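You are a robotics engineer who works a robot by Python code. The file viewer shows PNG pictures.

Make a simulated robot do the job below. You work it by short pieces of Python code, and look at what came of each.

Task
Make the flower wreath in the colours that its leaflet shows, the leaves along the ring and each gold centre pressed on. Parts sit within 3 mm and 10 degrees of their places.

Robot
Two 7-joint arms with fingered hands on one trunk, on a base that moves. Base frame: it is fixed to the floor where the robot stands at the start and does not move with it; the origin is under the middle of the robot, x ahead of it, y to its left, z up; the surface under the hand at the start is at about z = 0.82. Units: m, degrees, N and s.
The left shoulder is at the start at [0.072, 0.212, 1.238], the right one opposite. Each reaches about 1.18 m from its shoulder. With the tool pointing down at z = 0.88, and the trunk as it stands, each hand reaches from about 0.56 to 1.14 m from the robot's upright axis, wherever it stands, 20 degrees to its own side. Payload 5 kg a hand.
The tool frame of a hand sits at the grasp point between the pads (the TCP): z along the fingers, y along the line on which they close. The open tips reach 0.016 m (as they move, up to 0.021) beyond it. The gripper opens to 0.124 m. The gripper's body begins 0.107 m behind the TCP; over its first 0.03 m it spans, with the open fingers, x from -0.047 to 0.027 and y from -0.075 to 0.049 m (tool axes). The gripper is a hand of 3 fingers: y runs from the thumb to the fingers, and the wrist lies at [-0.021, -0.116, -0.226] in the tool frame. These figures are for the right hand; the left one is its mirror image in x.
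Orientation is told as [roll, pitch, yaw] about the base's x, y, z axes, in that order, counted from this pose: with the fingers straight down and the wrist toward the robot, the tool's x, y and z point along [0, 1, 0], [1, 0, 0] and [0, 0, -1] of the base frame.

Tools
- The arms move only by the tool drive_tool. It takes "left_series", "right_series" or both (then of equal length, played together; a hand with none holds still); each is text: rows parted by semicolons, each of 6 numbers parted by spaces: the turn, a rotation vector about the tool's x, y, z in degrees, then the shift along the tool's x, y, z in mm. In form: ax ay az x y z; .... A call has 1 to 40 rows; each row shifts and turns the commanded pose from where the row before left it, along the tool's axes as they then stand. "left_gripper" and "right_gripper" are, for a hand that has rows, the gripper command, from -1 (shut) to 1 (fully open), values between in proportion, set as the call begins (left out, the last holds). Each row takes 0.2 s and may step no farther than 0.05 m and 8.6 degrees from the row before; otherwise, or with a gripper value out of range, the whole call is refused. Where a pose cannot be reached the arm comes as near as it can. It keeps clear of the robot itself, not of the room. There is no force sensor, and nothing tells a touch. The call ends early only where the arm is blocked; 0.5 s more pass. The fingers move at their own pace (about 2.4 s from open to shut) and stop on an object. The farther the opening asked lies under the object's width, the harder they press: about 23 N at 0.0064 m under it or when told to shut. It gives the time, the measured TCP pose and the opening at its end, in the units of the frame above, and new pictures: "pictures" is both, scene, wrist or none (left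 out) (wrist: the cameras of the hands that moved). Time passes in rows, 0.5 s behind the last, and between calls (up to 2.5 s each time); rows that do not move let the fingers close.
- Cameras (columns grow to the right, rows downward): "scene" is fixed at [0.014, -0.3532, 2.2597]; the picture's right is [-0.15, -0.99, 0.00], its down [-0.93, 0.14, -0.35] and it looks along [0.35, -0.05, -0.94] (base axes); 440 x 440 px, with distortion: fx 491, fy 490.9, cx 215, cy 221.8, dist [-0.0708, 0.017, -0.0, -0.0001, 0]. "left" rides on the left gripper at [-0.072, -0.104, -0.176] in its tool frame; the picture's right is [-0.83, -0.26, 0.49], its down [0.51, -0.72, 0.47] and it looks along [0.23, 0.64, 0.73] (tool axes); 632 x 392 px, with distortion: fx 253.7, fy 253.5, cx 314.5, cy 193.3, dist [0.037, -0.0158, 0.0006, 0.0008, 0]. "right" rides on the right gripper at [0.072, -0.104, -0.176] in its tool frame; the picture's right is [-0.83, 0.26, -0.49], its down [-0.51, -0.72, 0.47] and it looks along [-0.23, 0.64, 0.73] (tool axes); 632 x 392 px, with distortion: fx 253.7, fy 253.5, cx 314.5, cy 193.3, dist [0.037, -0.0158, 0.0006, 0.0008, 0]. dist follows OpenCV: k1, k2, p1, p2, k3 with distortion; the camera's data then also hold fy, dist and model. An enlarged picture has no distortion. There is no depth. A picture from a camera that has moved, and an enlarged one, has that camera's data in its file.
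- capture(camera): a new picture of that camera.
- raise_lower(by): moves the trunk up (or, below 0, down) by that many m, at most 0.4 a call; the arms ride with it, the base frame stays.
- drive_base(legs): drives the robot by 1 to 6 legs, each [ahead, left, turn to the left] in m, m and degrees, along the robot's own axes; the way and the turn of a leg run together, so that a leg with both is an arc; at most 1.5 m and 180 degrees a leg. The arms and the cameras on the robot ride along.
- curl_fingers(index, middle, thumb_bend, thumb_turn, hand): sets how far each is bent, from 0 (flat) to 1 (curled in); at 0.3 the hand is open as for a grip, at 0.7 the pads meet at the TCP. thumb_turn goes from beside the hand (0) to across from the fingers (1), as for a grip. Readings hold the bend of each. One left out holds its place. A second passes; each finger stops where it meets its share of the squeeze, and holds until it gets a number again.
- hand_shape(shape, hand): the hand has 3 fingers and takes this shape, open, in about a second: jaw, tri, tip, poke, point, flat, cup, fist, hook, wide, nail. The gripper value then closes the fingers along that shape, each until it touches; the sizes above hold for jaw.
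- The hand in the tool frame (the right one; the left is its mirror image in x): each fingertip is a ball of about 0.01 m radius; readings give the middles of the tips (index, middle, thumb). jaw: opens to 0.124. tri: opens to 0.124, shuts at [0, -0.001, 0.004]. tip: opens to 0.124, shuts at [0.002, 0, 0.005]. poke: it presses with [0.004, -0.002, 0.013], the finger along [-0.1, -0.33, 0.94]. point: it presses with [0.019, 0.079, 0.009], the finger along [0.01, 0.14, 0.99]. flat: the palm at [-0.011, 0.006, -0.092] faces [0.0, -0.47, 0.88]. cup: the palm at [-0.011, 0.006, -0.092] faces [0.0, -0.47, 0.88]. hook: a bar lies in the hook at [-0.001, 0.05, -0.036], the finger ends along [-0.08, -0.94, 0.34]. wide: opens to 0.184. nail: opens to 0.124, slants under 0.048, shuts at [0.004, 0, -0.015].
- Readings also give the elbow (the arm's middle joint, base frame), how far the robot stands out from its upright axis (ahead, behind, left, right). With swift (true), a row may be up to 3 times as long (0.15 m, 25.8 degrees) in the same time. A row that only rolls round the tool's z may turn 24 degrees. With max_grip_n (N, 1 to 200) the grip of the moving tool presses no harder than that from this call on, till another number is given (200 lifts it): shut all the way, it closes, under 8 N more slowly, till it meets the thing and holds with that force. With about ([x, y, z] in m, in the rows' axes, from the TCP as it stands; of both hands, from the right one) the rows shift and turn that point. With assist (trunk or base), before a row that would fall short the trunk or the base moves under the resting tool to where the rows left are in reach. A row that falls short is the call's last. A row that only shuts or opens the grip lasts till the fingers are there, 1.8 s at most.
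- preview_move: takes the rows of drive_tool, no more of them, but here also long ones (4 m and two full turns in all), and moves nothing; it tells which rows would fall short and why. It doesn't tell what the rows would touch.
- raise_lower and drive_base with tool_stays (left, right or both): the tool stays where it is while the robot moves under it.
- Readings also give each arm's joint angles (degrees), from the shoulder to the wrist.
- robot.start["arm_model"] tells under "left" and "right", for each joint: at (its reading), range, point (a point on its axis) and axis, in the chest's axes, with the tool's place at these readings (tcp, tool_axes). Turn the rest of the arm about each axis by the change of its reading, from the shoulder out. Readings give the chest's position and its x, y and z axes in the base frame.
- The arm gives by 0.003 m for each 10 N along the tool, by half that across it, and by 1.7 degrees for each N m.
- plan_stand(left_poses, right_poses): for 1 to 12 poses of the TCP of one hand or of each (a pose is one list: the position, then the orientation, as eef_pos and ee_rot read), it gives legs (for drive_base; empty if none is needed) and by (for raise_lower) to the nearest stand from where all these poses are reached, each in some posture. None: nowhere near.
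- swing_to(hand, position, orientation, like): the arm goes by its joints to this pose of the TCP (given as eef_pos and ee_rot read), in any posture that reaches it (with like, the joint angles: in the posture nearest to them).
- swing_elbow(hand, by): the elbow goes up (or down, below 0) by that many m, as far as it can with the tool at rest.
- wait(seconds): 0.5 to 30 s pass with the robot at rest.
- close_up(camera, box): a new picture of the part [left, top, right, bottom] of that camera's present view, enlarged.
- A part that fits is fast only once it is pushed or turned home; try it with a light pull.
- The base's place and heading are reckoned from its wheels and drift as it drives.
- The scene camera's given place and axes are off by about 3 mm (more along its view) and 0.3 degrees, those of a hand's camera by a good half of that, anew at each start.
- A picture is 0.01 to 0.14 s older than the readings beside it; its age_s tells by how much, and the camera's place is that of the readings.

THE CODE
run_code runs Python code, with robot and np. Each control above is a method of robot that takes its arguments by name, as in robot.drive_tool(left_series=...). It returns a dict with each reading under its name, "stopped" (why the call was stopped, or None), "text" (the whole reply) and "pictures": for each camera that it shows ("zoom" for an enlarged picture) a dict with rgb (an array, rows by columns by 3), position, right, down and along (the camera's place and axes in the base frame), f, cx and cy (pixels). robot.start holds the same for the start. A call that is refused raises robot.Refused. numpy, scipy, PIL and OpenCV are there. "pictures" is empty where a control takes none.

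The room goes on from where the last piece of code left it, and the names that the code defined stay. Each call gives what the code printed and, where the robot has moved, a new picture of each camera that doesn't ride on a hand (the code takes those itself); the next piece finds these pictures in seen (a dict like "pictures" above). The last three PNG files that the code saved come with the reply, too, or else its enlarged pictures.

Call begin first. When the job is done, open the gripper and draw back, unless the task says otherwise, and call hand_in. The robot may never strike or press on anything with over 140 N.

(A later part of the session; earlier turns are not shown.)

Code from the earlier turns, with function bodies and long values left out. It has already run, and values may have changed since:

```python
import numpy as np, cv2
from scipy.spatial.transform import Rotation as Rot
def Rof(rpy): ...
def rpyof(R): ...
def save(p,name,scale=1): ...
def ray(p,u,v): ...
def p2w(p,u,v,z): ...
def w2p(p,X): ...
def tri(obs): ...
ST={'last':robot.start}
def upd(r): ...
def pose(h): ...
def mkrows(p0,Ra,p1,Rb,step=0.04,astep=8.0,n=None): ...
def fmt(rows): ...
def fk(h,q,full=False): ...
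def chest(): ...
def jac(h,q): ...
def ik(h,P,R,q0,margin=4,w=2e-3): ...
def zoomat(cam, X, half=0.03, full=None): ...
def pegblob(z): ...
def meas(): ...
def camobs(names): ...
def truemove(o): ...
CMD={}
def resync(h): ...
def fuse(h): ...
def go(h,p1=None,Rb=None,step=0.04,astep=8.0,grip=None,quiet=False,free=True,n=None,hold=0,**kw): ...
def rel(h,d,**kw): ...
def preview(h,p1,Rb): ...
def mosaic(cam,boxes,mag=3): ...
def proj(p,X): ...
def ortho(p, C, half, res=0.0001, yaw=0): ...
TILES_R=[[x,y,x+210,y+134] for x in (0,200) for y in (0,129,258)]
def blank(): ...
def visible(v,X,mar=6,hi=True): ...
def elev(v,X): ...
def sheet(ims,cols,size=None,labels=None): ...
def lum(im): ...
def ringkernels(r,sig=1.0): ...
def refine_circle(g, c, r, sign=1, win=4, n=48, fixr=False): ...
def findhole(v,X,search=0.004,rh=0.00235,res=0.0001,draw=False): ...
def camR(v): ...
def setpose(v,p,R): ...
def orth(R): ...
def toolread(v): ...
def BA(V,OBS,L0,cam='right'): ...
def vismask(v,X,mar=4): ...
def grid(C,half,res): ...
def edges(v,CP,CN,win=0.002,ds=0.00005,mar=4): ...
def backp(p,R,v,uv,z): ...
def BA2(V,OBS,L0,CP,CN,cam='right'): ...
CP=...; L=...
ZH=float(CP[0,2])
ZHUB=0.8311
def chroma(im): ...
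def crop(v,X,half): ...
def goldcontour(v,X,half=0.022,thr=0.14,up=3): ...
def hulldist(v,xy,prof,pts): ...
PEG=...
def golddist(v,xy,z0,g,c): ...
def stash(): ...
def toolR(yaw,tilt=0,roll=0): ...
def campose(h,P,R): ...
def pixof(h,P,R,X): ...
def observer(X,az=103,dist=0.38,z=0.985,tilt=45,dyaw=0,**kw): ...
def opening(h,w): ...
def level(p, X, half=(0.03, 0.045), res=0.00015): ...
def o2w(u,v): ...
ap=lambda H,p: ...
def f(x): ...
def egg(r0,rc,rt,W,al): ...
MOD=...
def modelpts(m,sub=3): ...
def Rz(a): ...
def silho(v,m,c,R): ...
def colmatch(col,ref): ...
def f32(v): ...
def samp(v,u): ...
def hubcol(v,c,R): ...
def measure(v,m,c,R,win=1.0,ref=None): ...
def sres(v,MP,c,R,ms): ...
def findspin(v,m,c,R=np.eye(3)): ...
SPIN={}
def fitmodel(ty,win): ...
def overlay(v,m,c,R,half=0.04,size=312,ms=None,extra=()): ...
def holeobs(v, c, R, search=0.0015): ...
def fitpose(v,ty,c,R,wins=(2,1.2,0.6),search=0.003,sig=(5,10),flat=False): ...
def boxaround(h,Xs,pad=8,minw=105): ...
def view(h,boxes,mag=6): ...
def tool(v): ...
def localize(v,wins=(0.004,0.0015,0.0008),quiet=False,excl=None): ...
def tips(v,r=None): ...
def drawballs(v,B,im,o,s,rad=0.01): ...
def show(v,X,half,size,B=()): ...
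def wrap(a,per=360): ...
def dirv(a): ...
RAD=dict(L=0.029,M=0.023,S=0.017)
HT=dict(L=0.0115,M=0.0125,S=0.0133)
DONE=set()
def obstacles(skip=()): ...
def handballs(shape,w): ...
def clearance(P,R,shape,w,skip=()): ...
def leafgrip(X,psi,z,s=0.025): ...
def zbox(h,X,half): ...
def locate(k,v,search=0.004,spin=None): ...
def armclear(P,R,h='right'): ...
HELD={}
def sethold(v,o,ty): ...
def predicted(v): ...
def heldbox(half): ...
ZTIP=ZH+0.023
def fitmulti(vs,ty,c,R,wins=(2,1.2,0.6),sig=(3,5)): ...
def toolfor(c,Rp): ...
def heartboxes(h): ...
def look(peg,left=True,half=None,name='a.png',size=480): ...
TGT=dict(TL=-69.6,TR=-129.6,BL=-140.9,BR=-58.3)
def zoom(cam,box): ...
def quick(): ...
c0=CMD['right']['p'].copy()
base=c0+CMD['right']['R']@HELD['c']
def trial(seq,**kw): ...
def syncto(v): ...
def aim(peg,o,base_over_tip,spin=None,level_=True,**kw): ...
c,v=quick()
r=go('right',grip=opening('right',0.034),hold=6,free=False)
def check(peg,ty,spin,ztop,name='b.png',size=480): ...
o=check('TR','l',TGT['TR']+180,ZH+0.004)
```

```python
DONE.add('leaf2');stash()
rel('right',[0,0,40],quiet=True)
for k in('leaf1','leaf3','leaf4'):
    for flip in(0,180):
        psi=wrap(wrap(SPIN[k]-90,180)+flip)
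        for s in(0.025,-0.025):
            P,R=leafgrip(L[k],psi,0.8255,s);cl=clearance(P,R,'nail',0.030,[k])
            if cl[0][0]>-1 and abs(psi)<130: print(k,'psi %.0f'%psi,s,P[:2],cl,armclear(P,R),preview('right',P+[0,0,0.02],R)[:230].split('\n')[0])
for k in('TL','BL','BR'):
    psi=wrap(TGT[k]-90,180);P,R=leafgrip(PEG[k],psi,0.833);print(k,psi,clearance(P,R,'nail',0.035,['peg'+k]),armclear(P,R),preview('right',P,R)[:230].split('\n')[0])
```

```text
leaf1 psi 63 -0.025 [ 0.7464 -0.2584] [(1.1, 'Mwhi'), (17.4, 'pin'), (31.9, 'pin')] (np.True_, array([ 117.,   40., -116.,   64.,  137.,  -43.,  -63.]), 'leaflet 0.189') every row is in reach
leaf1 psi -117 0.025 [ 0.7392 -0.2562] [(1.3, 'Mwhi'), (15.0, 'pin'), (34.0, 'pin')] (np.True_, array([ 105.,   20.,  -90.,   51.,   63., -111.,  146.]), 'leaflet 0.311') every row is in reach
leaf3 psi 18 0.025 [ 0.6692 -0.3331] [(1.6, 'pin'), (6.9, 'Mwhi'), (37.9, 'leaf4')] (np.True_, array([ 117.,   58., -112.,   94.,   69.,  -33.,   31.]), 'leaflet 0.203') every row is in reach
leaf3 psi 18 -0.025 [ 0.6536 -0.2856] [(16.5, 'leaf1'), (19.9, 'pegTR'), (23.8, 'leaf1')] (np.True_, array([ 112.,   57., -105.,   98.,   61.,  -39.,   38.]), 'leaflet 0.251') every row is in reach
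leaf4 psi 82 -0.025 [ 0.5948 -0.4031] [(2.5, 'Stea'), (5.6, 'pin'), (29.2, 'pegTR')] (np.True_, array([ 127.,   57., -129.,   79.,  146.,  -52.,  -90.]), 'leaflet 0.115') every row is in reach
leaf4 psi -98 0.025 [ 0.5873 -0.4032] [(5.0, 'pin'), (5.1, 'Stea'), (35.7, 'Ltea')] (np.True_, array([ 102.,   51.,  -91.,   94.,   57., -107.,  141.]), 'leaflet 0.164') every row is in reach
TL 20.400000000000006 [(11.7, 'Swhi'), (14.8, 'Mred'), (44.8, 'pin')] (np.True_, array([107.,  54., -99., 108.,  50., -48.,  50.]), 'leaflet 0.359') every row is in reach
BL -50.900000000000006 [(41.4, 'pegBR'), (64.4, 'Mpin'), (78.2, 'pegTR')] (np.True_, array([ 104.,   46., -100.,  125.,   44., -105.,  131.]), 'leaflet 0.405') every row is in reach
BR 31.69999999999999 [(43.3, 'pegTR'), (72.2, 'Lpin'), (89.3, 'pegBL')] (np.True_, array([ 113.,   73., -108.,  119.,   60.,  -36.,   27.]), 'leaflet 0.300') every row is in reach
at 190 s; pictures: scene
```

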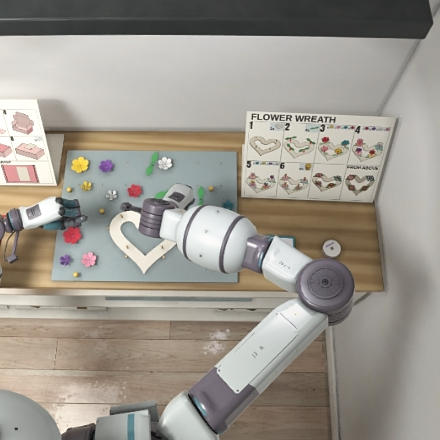

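```python
_obst=obstacles
PLACED={'TR':[('l',52.2)]}
def obstacles(skip=()):
    ob=_obst(skip)
    for pg,st in PLACED.items():
        if 'peg'+pg in skip: continue
        for j,(ty,sp) in enumerate(st):
            if ty=='l': ob+=[(PEG[pg][:2]+dirv(sp)[:2]*s,0.01,ZH+0.006,'leaf@'+pg) for s in(-.036,-.025,-.012,0,.012,.025,.036)]
            elif ty=='g': ob.append((PEG[pg][:2],0.007,ZH+0.04,'g@'+pg))
            else: ob.append((PEG[pg][:2],RAD[ty],ZH+0.004*j+HT[ty],ty+'@'+pg))
    if 'ring' not in skip: ob+=[(p[:2],0.0,ZH,'ring') for p in CP[::2]]
    return ob
def travel(P,R,z=0.90,grip=None):
    p=CMD['right']['p']
    if p[2]<z-0.003: go('right',[p[0],p[1],z],quiet=True,step=0.02)
    return go('right',[P[0],P[1],max(z,P[2])],R,grip=grip)
def pick_leaf(k,psi,s=0.025,w=0.031,force=4):
    P,R=leafgrip(L[k],psi,0.8255,s);travel(P,R,grip=opening('right',w))
    go('right',P+[0,0,0.024],R,step=0.015,quiet=True)
    vr=view('right',[zbox('right',L[k],0.048)]);old=L[k].copy();o=locate(k,vr,spin=SPIN[k])
    if o is None or o['n']<50 or np.linalg.norm(L[k]-old)>0.004: save(show(vr,old,0.09,700),'a.png');print('CHECK');return None
    syncto(vr);psi=psi+wrap(SPIN[k]-90-psi,180)
    P,R=leafgrip(L[k],psi,0.8255,s);print(clearance(P,R,'nail',w,[k]))
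    go('right',P,R,step=0.006,free=False)
    r=go('right',grip=-1,hold=10,max_grip_n=force,free=False,quiet=True);print(r['right_opening'],r['right_fingertips'])
    HELD.update(ty='l',c=R.T@(L[k]-P)+[-0.0005,-0.0015,0.001],R=R.T@Rz(SPIN[k]))
    rel('right',[0,0,45],step=0.008,quiet=True)
    vr=view('right',[heldbox(0.046)]);c,Rp=predicted(vr);o=fitpose(vr,'l',c,Rp,wins=(3,2,1.2,0.6),search=0.004,sig=(0.7,8));sethold(vr,o,'l')
    print('held',HELD['c']*1000,'tilt %.1f spin %.1f'%(o['tilt'],o['spin']),o['n'],o['err'],o['hole'])
    save(overlay(vr,MOD['l'],o['c'],o['R'],0.052,480,o['ms']),'a.png');DONE.add(k);return o
o=pick_leaf('leaf4',wrap(SPIN['leaf4']-90,180)-180)
```

```text
right at [ 0.5896 -0.4023  0.8998] [ -0.4   0.2 -98.3] err [ 2.3  0.9 -0.2] open 0.0326 q [ 120   52 -107   97   68 -105  143]
leaf4 moved [ 0.   1.1 -0.1] spin 171.6 n 87 err 0.62
[(4.8, 'pin'), (5.6, 'Stea'), (21.7, 'ring')]
right at [ 0.5893 -0.401   0.8255] [  0.1   0.1 -98.8] err [2.  1.1 0. ] open 0.0326 q [ 114   49 -108   94   65 -100  146]
0.0066 [[0.0062, 0.0102, -0.0152], [-0.0133, -0.0044, -0.0663], [0.0016, -0.0184, -0.0161]]
held [27.178  -2.7083 -5.0012] tilt 7.1 spin 167.7 81 0.43812064072333795 True
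at 200 s; pictures: scene, a.png
```

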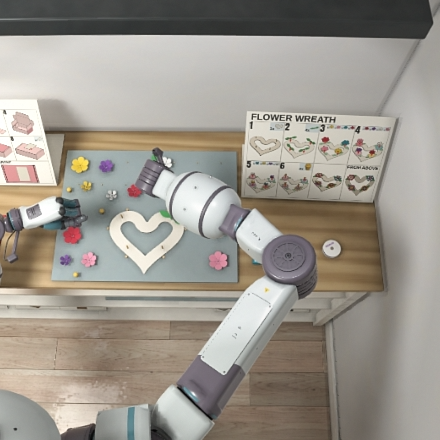

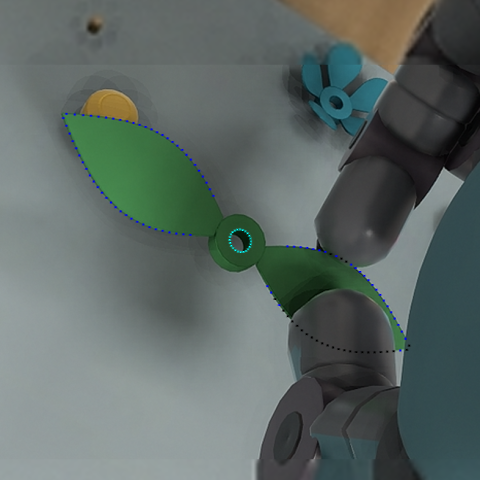

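```python
def hover(peg,spin,pref=0,over=7,obs=dict(),left=True):
    per=360/MOD[HELD['ty']]['n']
    sp=min([spin+per*i for i in range(-6,7)],key=lambda a:abs(wrap(rpyof(toolfor(PEG[peg],Rz(a))[1])[2]-pref)))
    P,R=toolfor(np.r_[PEG[peg][:2],ZTIP+0.004+over*1e-3],Rz(sp));HELD['spin']=sp
    if left: observer(PEG[peg],**{**dict(az=103,dist=0.43,quiet=True),**obs})
    travel(P+[0,0,0.02],R,z=0.90);go('right',P,R,step=0.01,quiet=True)
    return look(peg,left=left)
o=hover('BR',TGT['BR'],30)
```

```text
elbow [0.109, 0.4366, 0.8548]
right at [ 0.4928 -0.2901  0.9016] [-2.7  6.5 35.7] err [ 0.5 -0.3  1.6] open 0.0065 q [ 130   70 -118  120   73  -45   20]
loc right 190 shift [-0.01 -0.37 -0.17  0.18 -0.09  0.05] res 0.025 px
loc left 188 shift [ 0.07 -1.86 -1.66  0.09  0.17 -0.04] res 0.015 px
hub-peg xy -0.44 -0.35 | base over tip 7.3 over ring 30.3 | tilt 1.2 spin -57.7 n [83, 66] [0.48, 0.84] True slip [ 0.3 -0.6 -0.5]
at 207 s; pictures: scene, a.png
```

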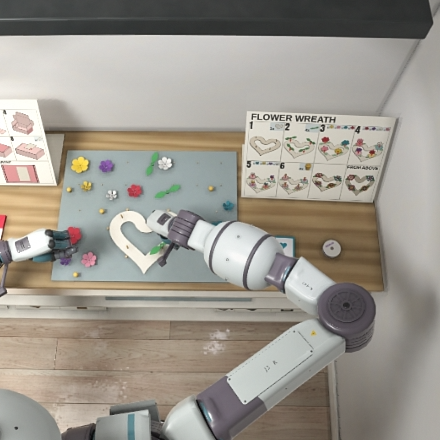

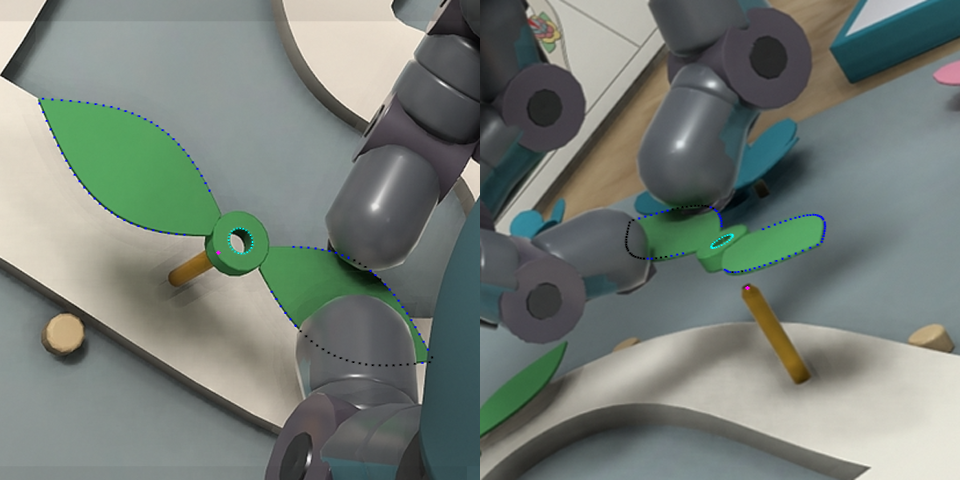

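```python
def thread(peg,o,depth=-4,left=True,tol=0.75):
    aim(peg,o,2.0,spin=HELD['spin'])
    for it in range(3):
        c,v=quick();syncto(v);d=(c-PEG[peg])*1000-[0,0,27];print('pre',d.round(2))
        if np.hypot(*d[:2])<tol or it==2: break
        aim(peg,o,5,level_=False);aim(peg,o,2.0,level_=False)
    old=HELD['c'].copy();oR=HELD['R'].copy()
    aim(peg,o,depth,level_=False,step=0.0015)
    o=look(peg,left=left);o['slip']=np.linalg.norm(HELD['c']-old)*1000;o['turn']=np.degrees(np.linalg.norm(Rot.from_matrix(oR.T@HELD['R']).as_rotvec()))
    d=(o['c']-PEG[peg])*1000-[0,0,27];o['on']=bool(d[2]<-2.0 and np.hypot(*d[:2])<1.2)
    print('slip %.1f turn %.1f on %s'%(o['slip'],o['turn'],o['on']));return o
def setleaf(peg,o):
    aim(peg,o,-22.3,spin=HELD['spin'],step=0.004)
    r=go('right',grip=opening('right',0.034),hold=6,free=False,quiet=True)
    rel('right',[0,0,35],step=0.008,quiet=True)
    o=check(peg,'l',HELD['spin'],ZH+0.004);PLACED[peg]=[('l',o['spin'])];return o
o=thread('BR',o)
if o['on']: o=setleaf('BR',o)
```

```text
pre [-1.58  0.81  2.66]
pre [0.52 0.55 1.71]
pre [-0.19 -0.49  1.39]
loc right 191 shift [ 0.04  0.43 -0.27  0.14  0.05  0.01] res 0.026 px
loc left 185 shift [ 0.05 -1.81 -1.57  0.09  0.16 -0.06] res 0.020 px
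hub-peg xy 0.07 0.42 | base over tip -4.5 over ring 18.5 | tilt 1.1 spin -58.1 n [82, 68] [0.55, 0.37] True slip [-0.1  0.1 -0.1]
slip 0.1 turn 1.2 on True
loc right 218 shift [-0.5   0.54  0.05  0.05  0.1  -0.35] res 0.021 px
loc left 193 shift [ 0.56 -1.34 -1.57  0.06  0.17 -0.27] res 0.015 px
off [ 0.  -0.3 -0.1] tilt 0.2 spin -59.5 err -1.2 [87, 90] [0.24, 0.26]
at 216 s; pictures: scene, a.png, b.png
```

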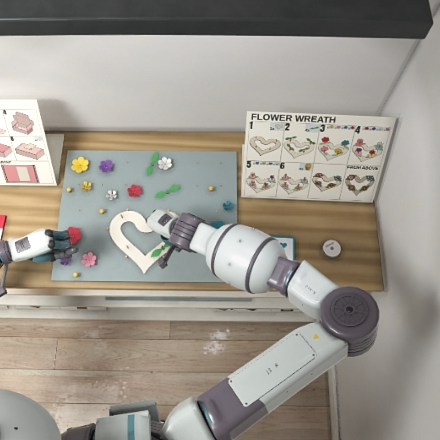

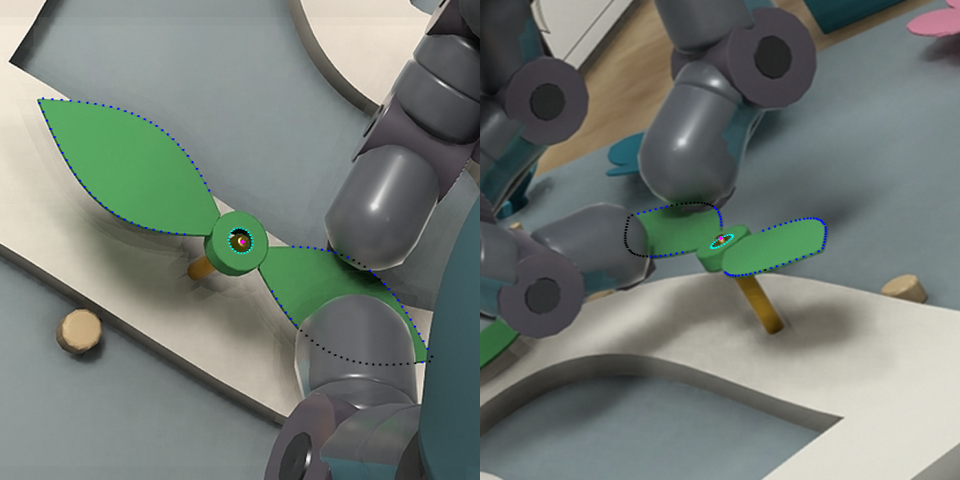

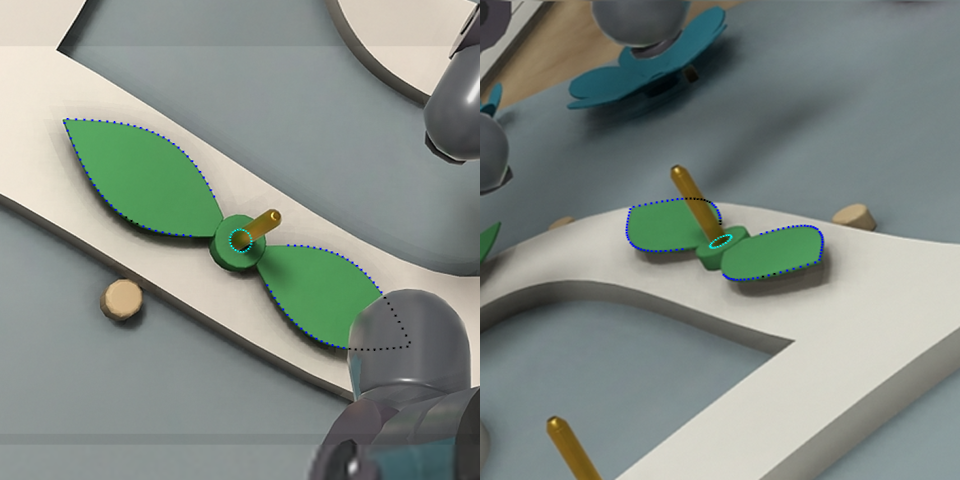

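```python
rel('right',[0,0,35],quiet=True)
go('right',[0.60,-0.28,0.91],Rof([0,0,-40]),quiet=True)
o=pick_leaf('leaf1',wrap(SPIN['leaf1']-90,180)-180,s=0.026)
```

```text
right at [ 0.7393 -0.2545  0.8991] [  -0.1   -0.4 -116.4] err [ 1.   1.2 -0.9] open 0.0314 q [ 115   21 -103   55   77 -110  148]
leaf1 moved [-0.7  0.5 -0. ] spin 153.2 n 81 err 0.42
[(3.3, 'Mwhi'), (14.8, 'pin'), (32.8, 'pin')]
right at [ 0.7382 -0.255   0.824 ] [   0.1   -0.3 -116.7] err [ 0.5  0.  -1.5] open 0.0316 q [ 110   19 -104   51   76 -106  149]
0.0075 [[0.0056, 0.0121, -0.0138], [-0.0125, -0.0045, -0.0659], [0.0033, -0.0182, -0.0177]]
held [29.6789 -1.5328 -5.4112] tilt 5.2 spin 148.7 81 0.779299259888472 True
at 229 s; pictures: scene, a.png
```

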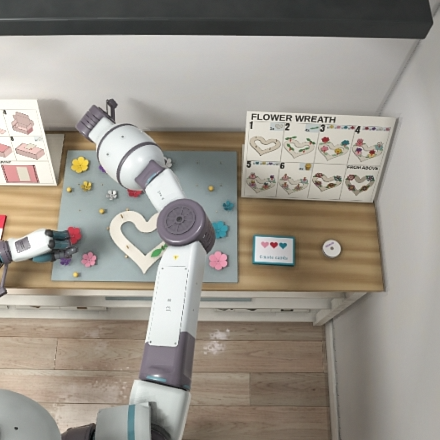

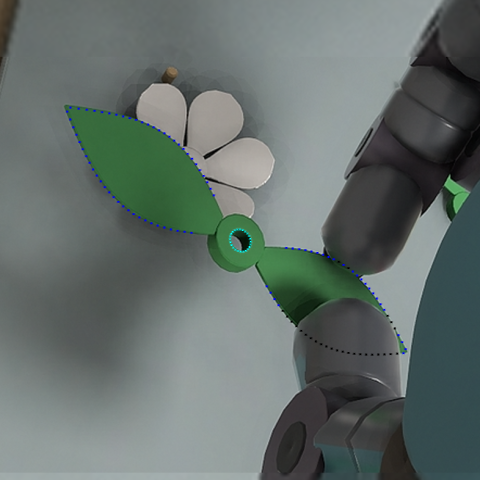

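```python
o=hover('BL',TGT['BL'],-50,obs=dict(dist=0.45,az=100))
if o['hole'] and min(o['n'])>25:
    o=thread('BL',o)
    if o['on']: o=setleaf('BL',o)
```

```text
elbow [0.102, 0.4782, 0.874]
right at [ 0.4705 -0.1853  0.8996] [ -4.2   2.6 -46.5] err [-1.   1.4 -0.4] open 0.0077 q [ 126   44 -115  126   60  -96  130]
loc right 132 shift [ 0.61 -0.14 -0.12  0.06  0.1  -0.19] res 0.017 px
loc left 201 shift [-0.02 -1.35 -0.68  0.03  0.19 -0.21] res 0.017 px
hub-peg xy 0.95 0.88 | base over tip 7.5 over ring 30.5 | tilt 1.6 spin -140.7 n [83, 68] [0.72, 0.42] True slip [ 0.6 -0.7 -1.3]
pre [0.04 1.02 1.9 ]
pre [0.56 0.3  1.21]
loc right 136 shift [ 0.86  0.12  0.1   0.   -0.07 -0.06] res 0.017 px
loc left 178 shift [-0.42 -1.49 -0.68 -0.01  0.18 -0.18] res 0.021 px
hub-peg xy 0.26 -0.18 | base over tip -3.6 over ring 19.4 | tilt 0.8 spin -141.4 n [82, 73] [1.45, 0.23] True slip [-0.1  0.2  0.1]
slip 0.2 turn 0.6 on True
loc right 168 shift [ 0.44 -0.77  0.85 -0.09 -0.1  -0.2 ] res 0.015 px
loc left 206 shift [ 0.34 -1.67 -0.64  0.01  0.19 -0.24] res 0.015 px
off [-0.5 -0.1 -0.2] tilt 0.6 spin -146.5 err -5.6 [96, 108] [0.53, 0.21]
at 243 s; pictures: scene, a.png, b.png
```

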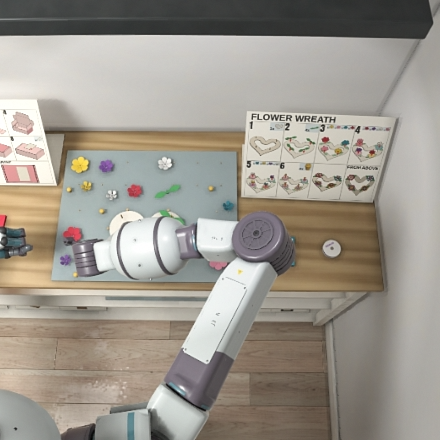

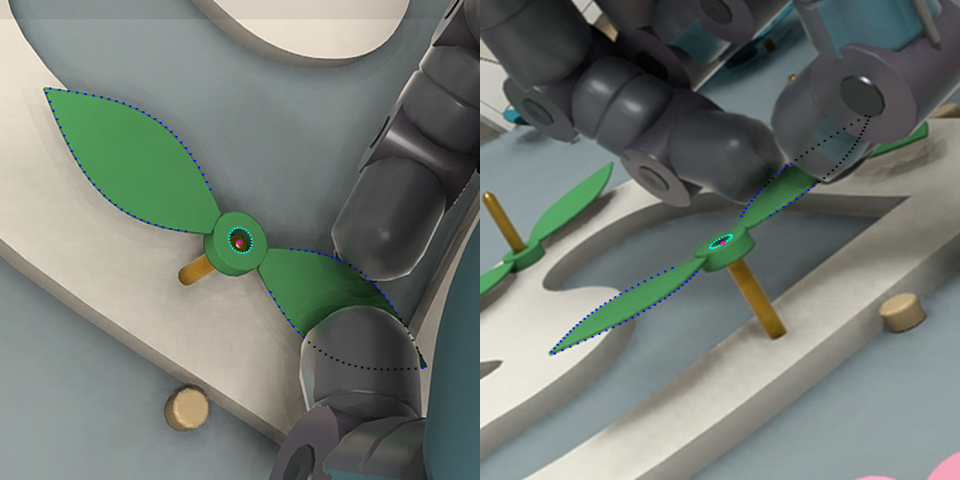

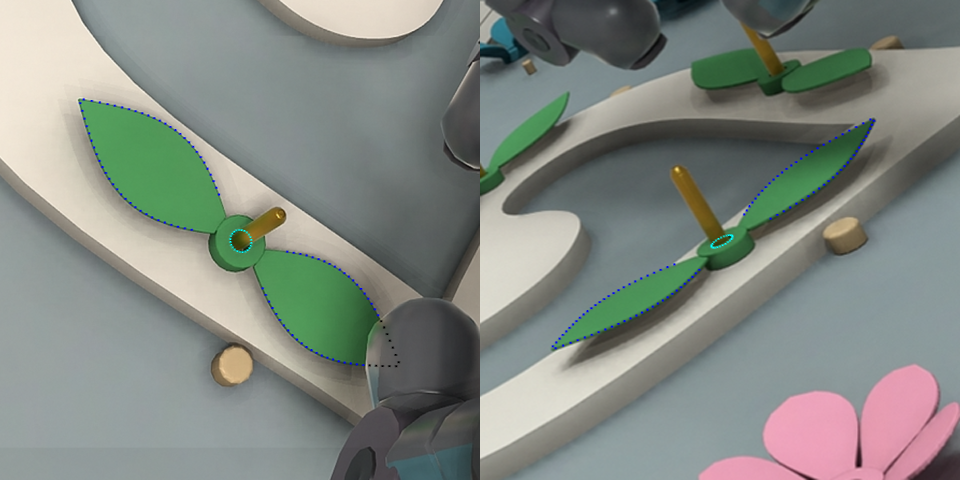

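```python
rel('right',[0,0,35],quiet=True)
psi=wrap(SPIN['leaf3']-90,180)
for s in(-0.03,-0.025,-0.02,-0.015,0):
    P,R=leafgrip(L['leaf3'],psi,0.8255,s);print(s,clearance(P,R,'nail',0.029,['leaf3']))
for d in[(0.0,0.03),(0.02,-0.06),(0.03,-0.07),(0.05,-0.07),(0.04,0.035),(0.055,0.04),(0.05,0.03)]:
    X=L['leaf3']+np.r_[d,0];print(d,[clearance(*leafgrip(X,psi,0.8255,s),'nail',0.034,['leaf3'])[0] for s in(-0.022,0.025)],min((round(1000*(np.linalg.norm((X+dirv(SPIN['leaf3'])*s)[:2]-c)-r-0.01)),nm) for s in np.linspace(-.036,.036,7) for c,r,z,nm in obstacles(['leaf3'])))
```

```text
-0.03 [(-3.4, 'leaf@TR'), (-2.6, 'leaf@TR'), (1.6, 'ring')]
-0.025 [(-0.1, 'leaf@TR'), (0.4, 'leaf@TR'), (3.2, 'ring')]
-0.02 [(3.2, 'leaf@TR'), (4.7, 'leaf@TR'), (4.7, 'ring')]
-0.015 [(7.0, 'leaf@TR'), (7.2, 'ring'), (7.4, 'ring')]
0 [(15.7, 'ring'), (16.1, 'ring'), (17.0, 'pin')]
(0.0, 0.03) [(-5.6, 'leaf@TR'), (12.7, 'Mwhi')] (8, 'pin')
(0.02, -0.06) [(4.3, 'Mwhi'), (-3.6, 'pin')] (2, 'pin')
(0.03, -0.07) [(2.6, 'Mwhi'), (-2.3, 'pin')] (4, 'pin')
(0.05, -0.07) [(-5.0, 'Mwhi'), (5.1, 'pin')] (12, 'pin')
(0.04, 0.035) [(21.3, 'Mred'), (-3.4, 'Mwhi')] (3, 'Mred')
(0.055, 0.04) [(16.2, 'Mred'), (-3.7, 'Mwhi')] (-1, 'Mwhi')
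(0.05, 0.03) [(25.8, 'Mred'), (-10.5, 'Mwhi')] (3, 'Mwhi')
at 244 s; pictures: scene
```

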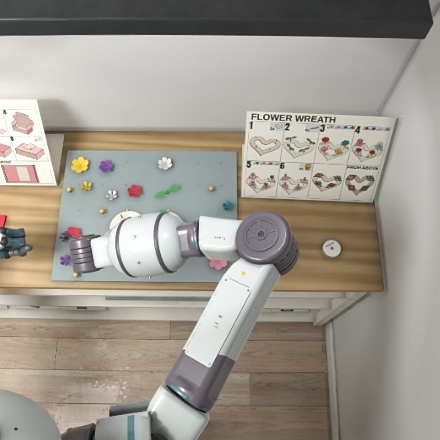

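```python
best=[]
for x in np.arange(0.56,0.76,0.02):
    for y in np.arange(-0.42,-0.30,0.02):
        for ps in(-30,-10,15):
            X=np.array([x,y,ZHUB]);c1=min(clearance(*leafgrip(X,ps,0.8255,s),'nail',0.034,['leaf3','ring'])[0][0] for s in(-0.021,0.025))
            c2=min(1000*(np.linalg.norm((X+dirv(ps+90)*s)[:2]-c)-r-0.01) for s in np.linspace(-.036,.036,5) for c,r,z,nm in obstacles(['leaf3','ring']))
            c3=1000*np.linalg.norm(CP-X,axis=1).min()-60
            best.append((round(min(c1,c2,c3),1),round(x,2),round(y,2),ps))
print(sorted(best)[-4:])
P,R=leafgrip(L['leaf3'],psi,0.8255,0.03);travel(P,R,z=0.895,grip=opening('right',0.029));go('right',P+[0,0,0.035],R,quiet=True)
vr=view('right',heartboxes('right')+[zbox('right',L['leaf3'],0.048)]);localize(vr);o=locate('leaf3',vr,spin=SPIN['leaf3']);syncto(vr)
psi=wrap(SPIN['leaf3']-90,180);P,R=leafgrip(L['leaf3'],psi,0.8255,-0.021);print(clearance(P,R,'nail',0.029,['leaf3']))
go('right',P+[0,0,0.035],R,quiet=True);go('right',P,R,step=0.006,free=False)
r=go('right',grip=-1,hold=10,max_grip_n=4,free=False,quiet=True);print(r['right_opening'],r['right_fingertips'])
rel('right',[0,0,30],step=0.008)
vr=view('right',[zbox('right',P+[0,0,0.035],0.04)]);vl=view('left',[boxaround('left',P+[0,0,0.03])])
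save(np.hstack([show(vr,P+[0,0,0.035],0.045,480),show(vl,P+[0,0,0.03],0.07,480)]),'a.png')
```

```text
[(4.6, np.float64(0.66), np.float64(-0.32), 15), (6.3, np.float64(0.7), np.float64(-0.4), -10), (6.4, np.float64(0.66), np.float64(-0.32), -30), (8.6, np.float64(0.64), np.float64(-0.38), -30)]
right at [ 0.6722 -0.3374  0.8975] [-0.2  0.1 18.5] err [1.4 0.4 2.5] open 0.0296 q [ 132   58 -124   96   78  -33   29]
loc right 124 shift [-0.98 -0.55  0.34 -0.01 -0.02 -0.19] res 0.022 px
leaf3 moved [-0.2 -0.9  0. ] spin 108.0 n 82 err 0.22
[(2.7, 'leaf@TR'), (4.1, 'leaf@TR'), (4.3, 'ring')]
right at [ 0.6564 -0.2898  0.8263] [-0.2  0.  18.3] err [1.7 0.4 0.8] open 0.0297 q [ 121   55 -119   98   62  -33   42]
0.0065 [[0.0066, 0.012, -0.0146], [-0.0131, -0.0045, -0.0656], [0.003, -0.0172, -0.0153]]
right at [ 0.6566 -0.2895  0.8561] [-0.3 -0.1 18.3] err [1.9 0.7 0.6] open 0.0068 q [ 124   56 -119   99   65  -34   41]
at 254 s; pictures: scene, a.png
```

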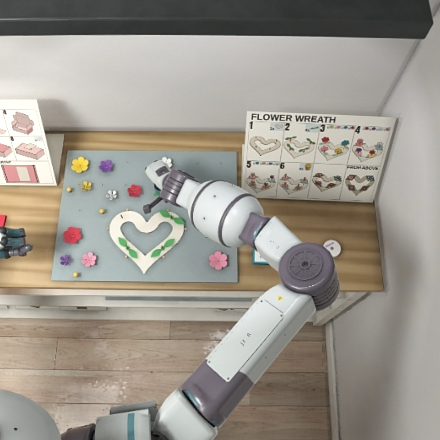

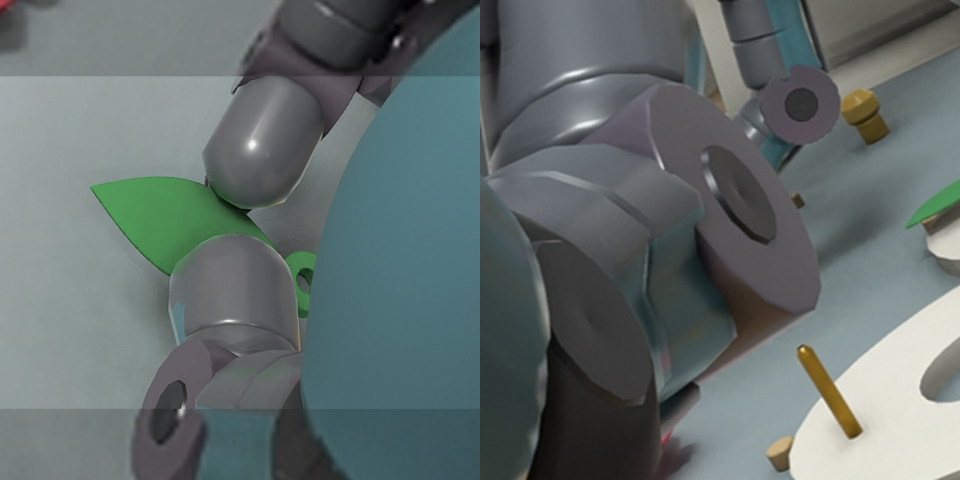

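```python
X=np.array([0.64,-0.38,ZHUB]);P,R=leafgrip(X,-30,0.8255,-0.021)
rel('right',[0,0,20],quiet=True);go('right',P+[0,0,0.05],R);go('right',P+[0,0,0.01],R,step=0.01,quiet=True);go('right',P-[0,0,0.0005],R,step=0.004,free=False)
go('right',grip=opening('right',0.032),hold=6,free=False,quiet=True);rel('right',[0,0,35],step=0.008,quiet=True)
P,R=leafgrip(X,-30,0.8255,0.025);go('right',P+[0,0,0.035],R,quiet=True)
L['leaf3']=X.copy();vr=view('right',[zbox('right',X,0.055)]);o=locate('leaf3',vr,search=0.008)
if o is not None and o['n']>60: o=pick_leaf('leaf3',wrap(SPIN['leaf3']-90,180))
else: save(show(vr,X,0.07,600),'a.png')
```

```text
right at [ 0.6503 -0.3658  0.8761] [  0.5  -0.2 -30. ] err [ 1.1 -0.5  0.6] open 0.0068 q [ 123   57 -115  103   49  -65   91]
right at [ 0.6493 -0.3656  0.8265] [  0.2  -0.1 -29.8] err [ 0.1 -0.3  1.5] open 0.0068 q [ 120   56 -116  101   45  -62   94]
leaf3 moved [-0.7  2.6  0. ] spin 69.4 n 94 err 0.40
right at [ 0.6313 -0.4051  0.8989] [ -0.2   0.  -20.4] err [ 1.5 -0.6 -1.1] open 0.0312 q [ 127   64 -116  105   52  -59   77]
leaf3 moved [0.8 0.4 0. ] spin 69.5 n 91 err 0.42
[(2.3, 'pin'), (17.0, 'g4'), (34.1, 'leaf@TR')]
right at [ 0.6316 -0.4051  0.8271] [ -0.1   0.  -20.6] err [ 1.  -1.1  1.6] open 0.0312 q [ 121   62 -118  102   45  -54   83]
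0.0043 [[0.0058, 0.0109, -0.013], [-0.013, -0.004, -0.0658], [0.0031, -0.0182, -0.0148]]
held [29.9114 -1.6042 -5.1467] tilt 4.4 spin 66.1 79 0.39973763417253344 True
at 273 s; pictures: scene, a.png
```

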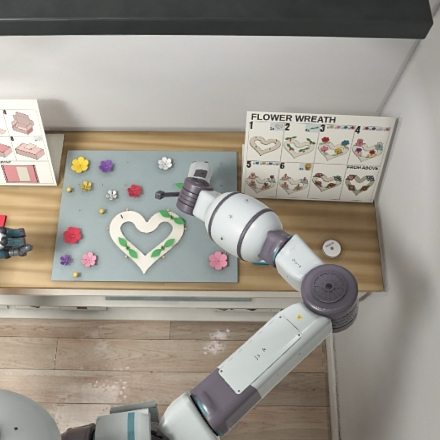

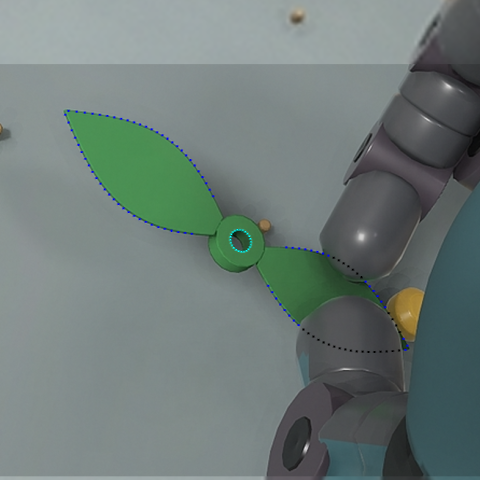

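```python
o=hover('TL',TGT['TL'],20,obs=dict(dist=0.44,az=112))
if o['hole'] and min(o['n'])>25:
    o=thread('TL',o)
    if o['on']: o=setleaf('TL',o)
```

```text
elbow [0.1058, 0.4742, 0.8749]
right at [ 0.6095 -0.1872  0.8986] [-4.9  1.  24. ] err [ 2.1 -2.8 -1.4] open 0.0002 q [ 127   51 -117  110   57  -46   50]
loc right 130 shift [-0.32 -1.41  0.13  0.17 -0.14 -0.18] res 0.031 px
loc left 205 shift [ 0.18 -2.42 -1.05 -0.    0.28 -0.28] res 0.017 px
hub-peg xy -1.59 -2.02 | base over tip 6.5 over ring 29.5 | tilt 1.4 spin 108.8 n [1, 10] [0.0, 0.5] False slip [ 0.2 -1.   0.5]
at 278 s; pictures: scene, a.png
```

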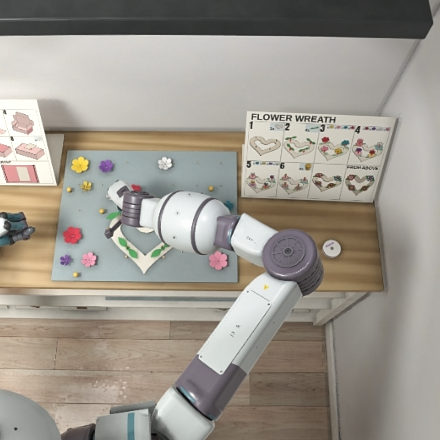

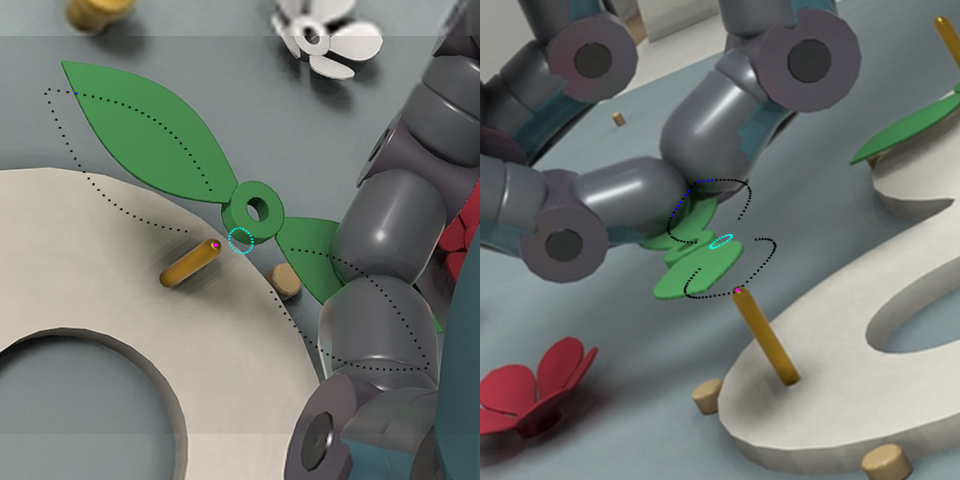

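```python
def refind(vr,search=0.012):
    c,Rp=predicted(vr);h=holeobs(vr,c,Rp,search);print('hole',h['ok'],h['sc'])
    best=max([fitpose(vr,HELD['ty'],h['X'],Rz(a)@Rp,wins=(3,2,1.2,0.6),sig=(0.7,8)) for a in(-8,0,8)],key=lambda o:o['n']-20*o['err'])
    sethold(vr,best,HELD['ty']);print(HELD['c']*1000,best['n'],best['err'],best['tilt']);return best
refind(o['vs'][0]);print(ST['last']['right_fingertips'])
o=look('TL');o=look('TL')
```

```text
hole True 0.56129766
[29.6201  4.9588 -5.1444] 70 0.5064692229098922 2.565931512201077
[[0.0063, 0.0057, -0.0155], [-0.0129, -0.0033, -0.0665], [0.0033, -0.0132, -0.017]]
loc right 130 shift [-0.15 -0.97  0.09  0.1  -0.04 -0.12] res 0.032 px
loc left 207 shift [ 0.21 -2.39 -1.03 -0.    0.28 -0.28] res 0.017 px
hub-peg xy 4.30 0.65 | base over tip 8.8 over ring 31.8 | tilt 1.7 spin 110.9 n [70, 72] [0.44, 0.45] True slip [ 0.4 -1.2 -1.9]
loc right 130 shift [-0.11 -0.83  0.1   0.1  -0.06 -0.1 ] res 0.030 px
loc left 207 shift [ 0.24 -2.46 -1.08 -0.01  0.27 -0.29] res 0.016 px
hub-peg xy 4.29 0.64 | base over tip 8.7 over ring 31.7 | tilt 1.7 spin 110.9 n [69, 71] [0.46, 0.38] True slip [ 0. -0.  0.]
at 278 s; pictures: a.png
```

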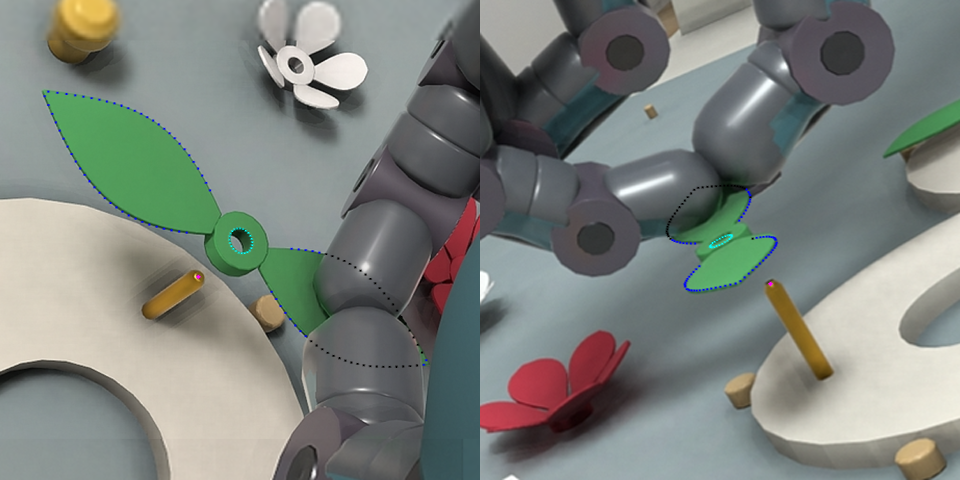

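```python
o=thread('TL',o)
if o['on']:
    aim('TL',o,-22.6,spin=HELD['spin'],step=0.004)
    r=go('right',grip=opening('right',0.008),hold=6,free=False,quiet=True);print(r['right_fingertips'],r['right_opening'])
    o=check('TL','l',HELD['spin'],ZH+0.004)
```

```text
pre [0.39 0.13 2.98]
loc right 100 shift [ 0.25 -0.38 -0.23  0.19  0.06 -0.14] res 0.038 px
loc left 209 shift [ 0.52 -2.43 -1.29 -0.04  0.31 -0.33] res 0.015 px
hub-peg xy 0.31 0.38 | base over tip -4.3 over ring 18.7 | tilt 0.4 spin 110.3 n [71, 64] [0.9, 0.56] True slip [-0.   0.1 -0.1]
slip 0.1 turn 0.6 on True
[[0.0046, 0.0144, -0.0147], [-0.0132, -0.004, -0.0568], [0.0033, -0.0146, -0.0161]] 0.0078
loc right 105 shift [-1.93  1.14  0.39  0.21  0.1   0.72] res 0.031 px
loc left 191 shift [-5.05 -2.02 -1.04 -0.02  0.27  0.46] res 0.017 px
off [ 0.5 -0.2  0.1] tilt 1.5 spin 124.1 err 13.7 [82, 70] [0.39, 0.27]
at 283 s; pictures: scene, a.png, b.png
```

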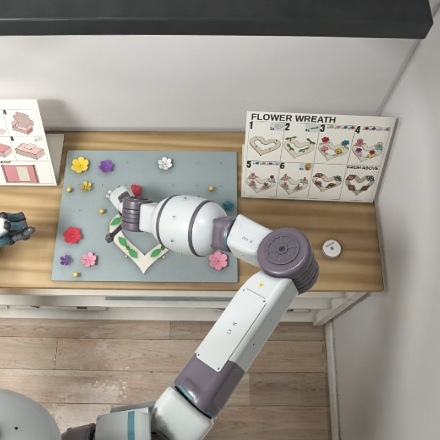

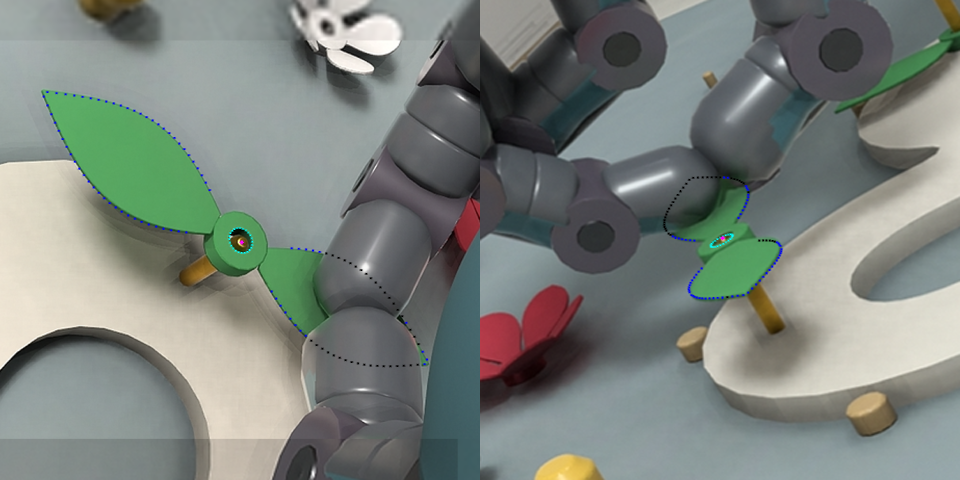

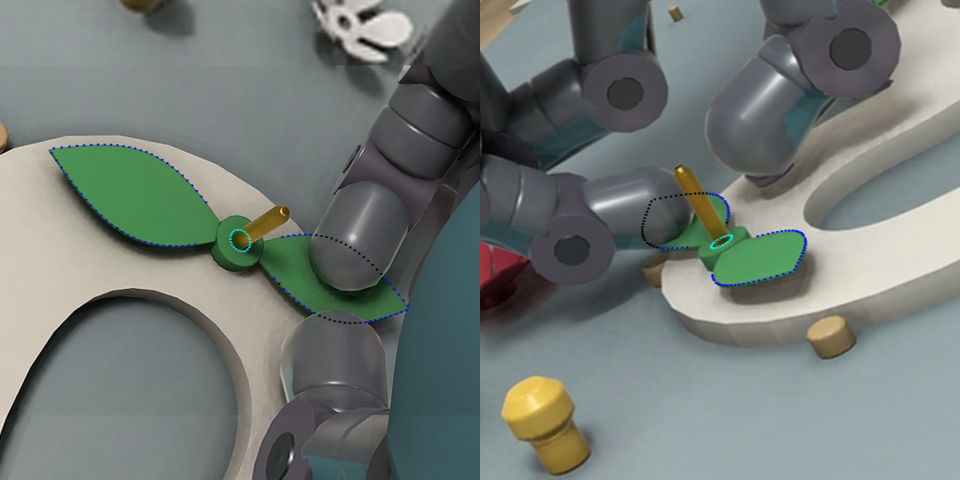

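```python
R=CMD['right']['R'];u=dirv(TGT['TL']);nrm=dirv(TGT['TL']+90)
P1=CMD['right']['p']-nrm*0.0065
print([clearance(P1+u*d,R,'nail',0.008,['pegTL','ring'])[0] for d in(0,0.015,0.03)])
go('right',P1,step=0.002,free=False,quiet=True)
go('right',P1+u*0.012,step=0.002,free=False,quiet=True)
o=check('TL','l',HELD['spin'],ZH+0.004,name='a.png')
```

```text
[(23.6, 'Mred'), (12.8, 'Mred'), (5.1, 'Mred')]
loc right 109 shift [-0.78  1.83 -0.23  0.15  0.01  1.95] res 0.028 px
loc left 189 shift [-11.76   0.02  -1.28  -0.04   0.3    1.84] res 0.023 px
off [ 0.2 -0.5  0.1] tilt 1.7 spin 111.1 err 0.7 [84, 85] [0.38, 0.2]
at 287 s; pictures: scene, a.png
```

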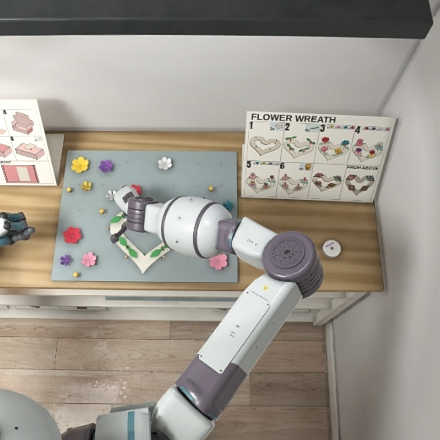

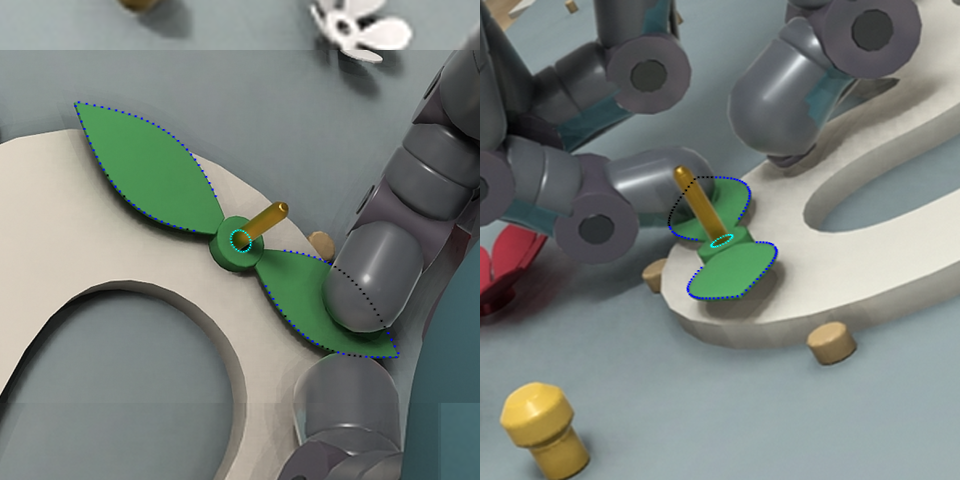

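```python
r=ST['last'];print(r['right_fingertips'],r['right_eef_pos'],CMD['right']['p'])
r=upd(robot.wait(seconds=4));print(r['right_fingertips'],r['right_eef_pos'])
o=check('TL','l',HELD['spin'],ZH+0.004,name='a.png')
v=view('right',TILES_R,mag=3);localize(v)
save(ortho(v,[0.54,-0.2,ZH],(0.11,0.12),0.00025),'b.png')
```

```text
[[0.0055, 0.0125, -0.0151], [-0.0133, -0.0041, -0.0561], [0.0033, -0.0146, -0.0161]] [0.5991, -0.196, 0.8327] [ 0.6002 -0.2005  0.8335]
[[0.0046, 0.0139, -0.0141], [-0.0133, -0.0041, -0.0561], [0.0033, -0.0146, -0.0161]] [0.6, -0.1989, 0.8331]
loc right 110 shift [-1.65  4.83 -0.77  0.18  0.03  2.31] res 0.035 px
loc left 183 shift [-11.85  -0.02  -1.39  -0.05   0.31   1.87] res 0.019 px
off [ 0.2 -0.5  0.2] tilt 2.1 spin 110.9 err 0.5 [88, 85] [0.33, 0.23]
loc right 122 shift [-1.68  4.8  -0.63 -0.03 -0.    2.29] res 0.032 px
at 291 s; pictures: scene, a.png, b.png
```

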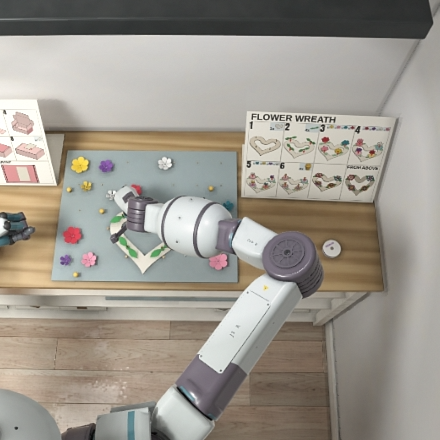

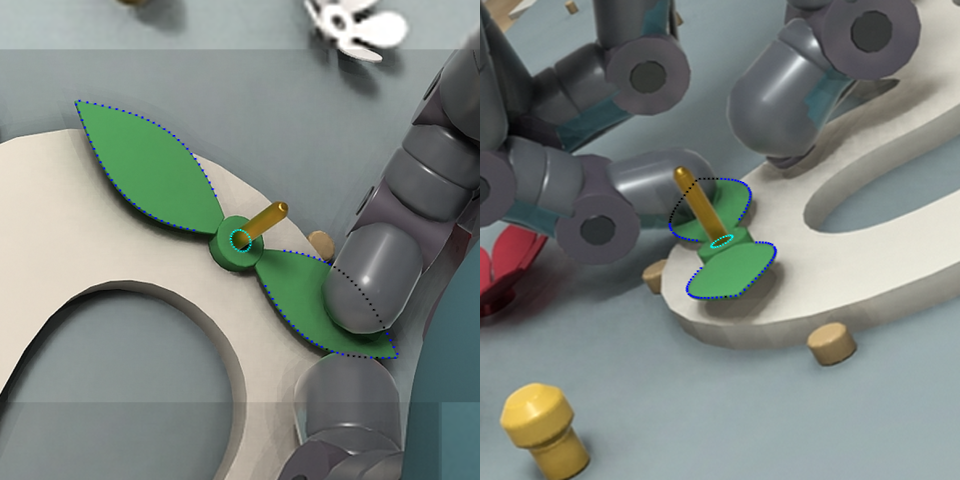

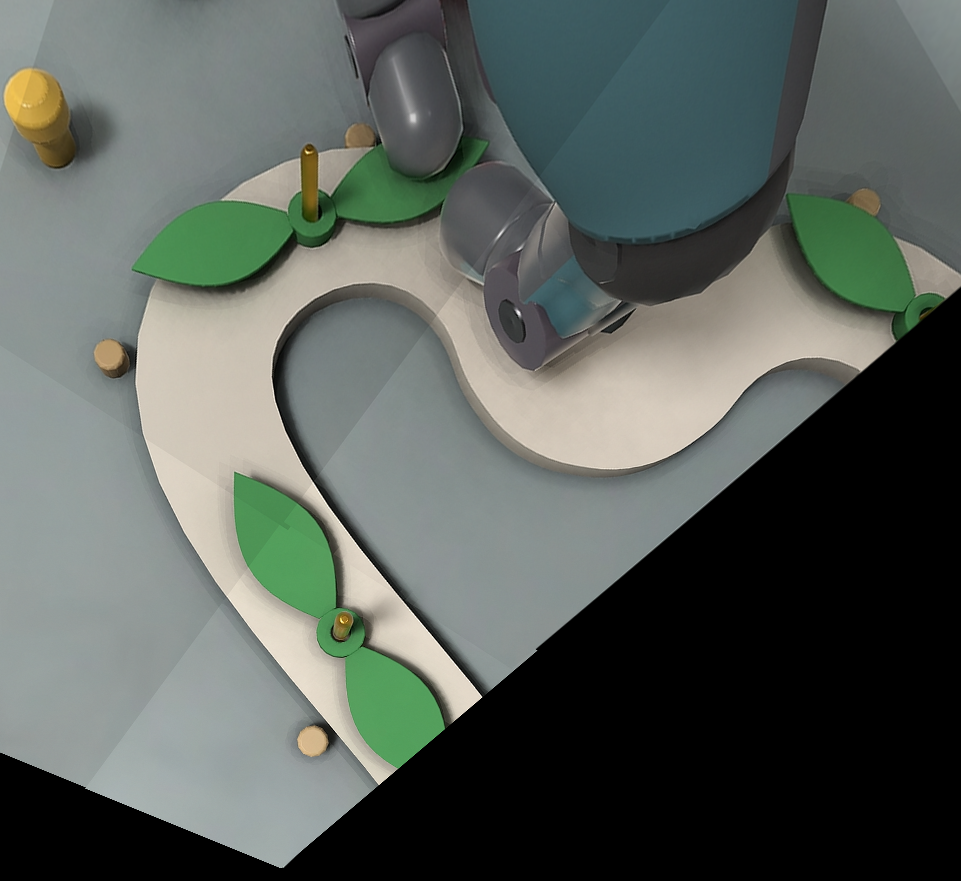

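```python
u=dirv(TGT['TL']-2)
for d in(0.007,0.007,0.006):
    r=go('right',CMD['right']['p']+u*d,step=0.0015,free=False,quiet=True);print(r['right_fingertips'][0],np.round((pose('right')[0]-CMD['right']['p'])*1000,1))
o=check('TL','l',HELD['spin'],ZH+0.004,name='a.png')
```

```text
[0.006, 0.0146, -0.0139] [ 1.3  0.3 -0.2]
[0.0043, 0.0141, -0.0139] [2.5 0.9 3.4]
[0.0043, 0.0141, -0.0139] [0.3 1.7 0. ]
loc right 123 shift [-0.68  5.2  -0.43  0.09  0.03  2.53] res 0.038 px
loc left 185 shift [-12.56   0.06  -1.32  -0.04   0.31   2.03] res 0.023 px
off [-0.4  0.  -0.1] tilt 0.2 spin 101.5 err -8.9 [97, 96] [0.35, 0.23]
at 295 s; pictures: scene, a.png
```

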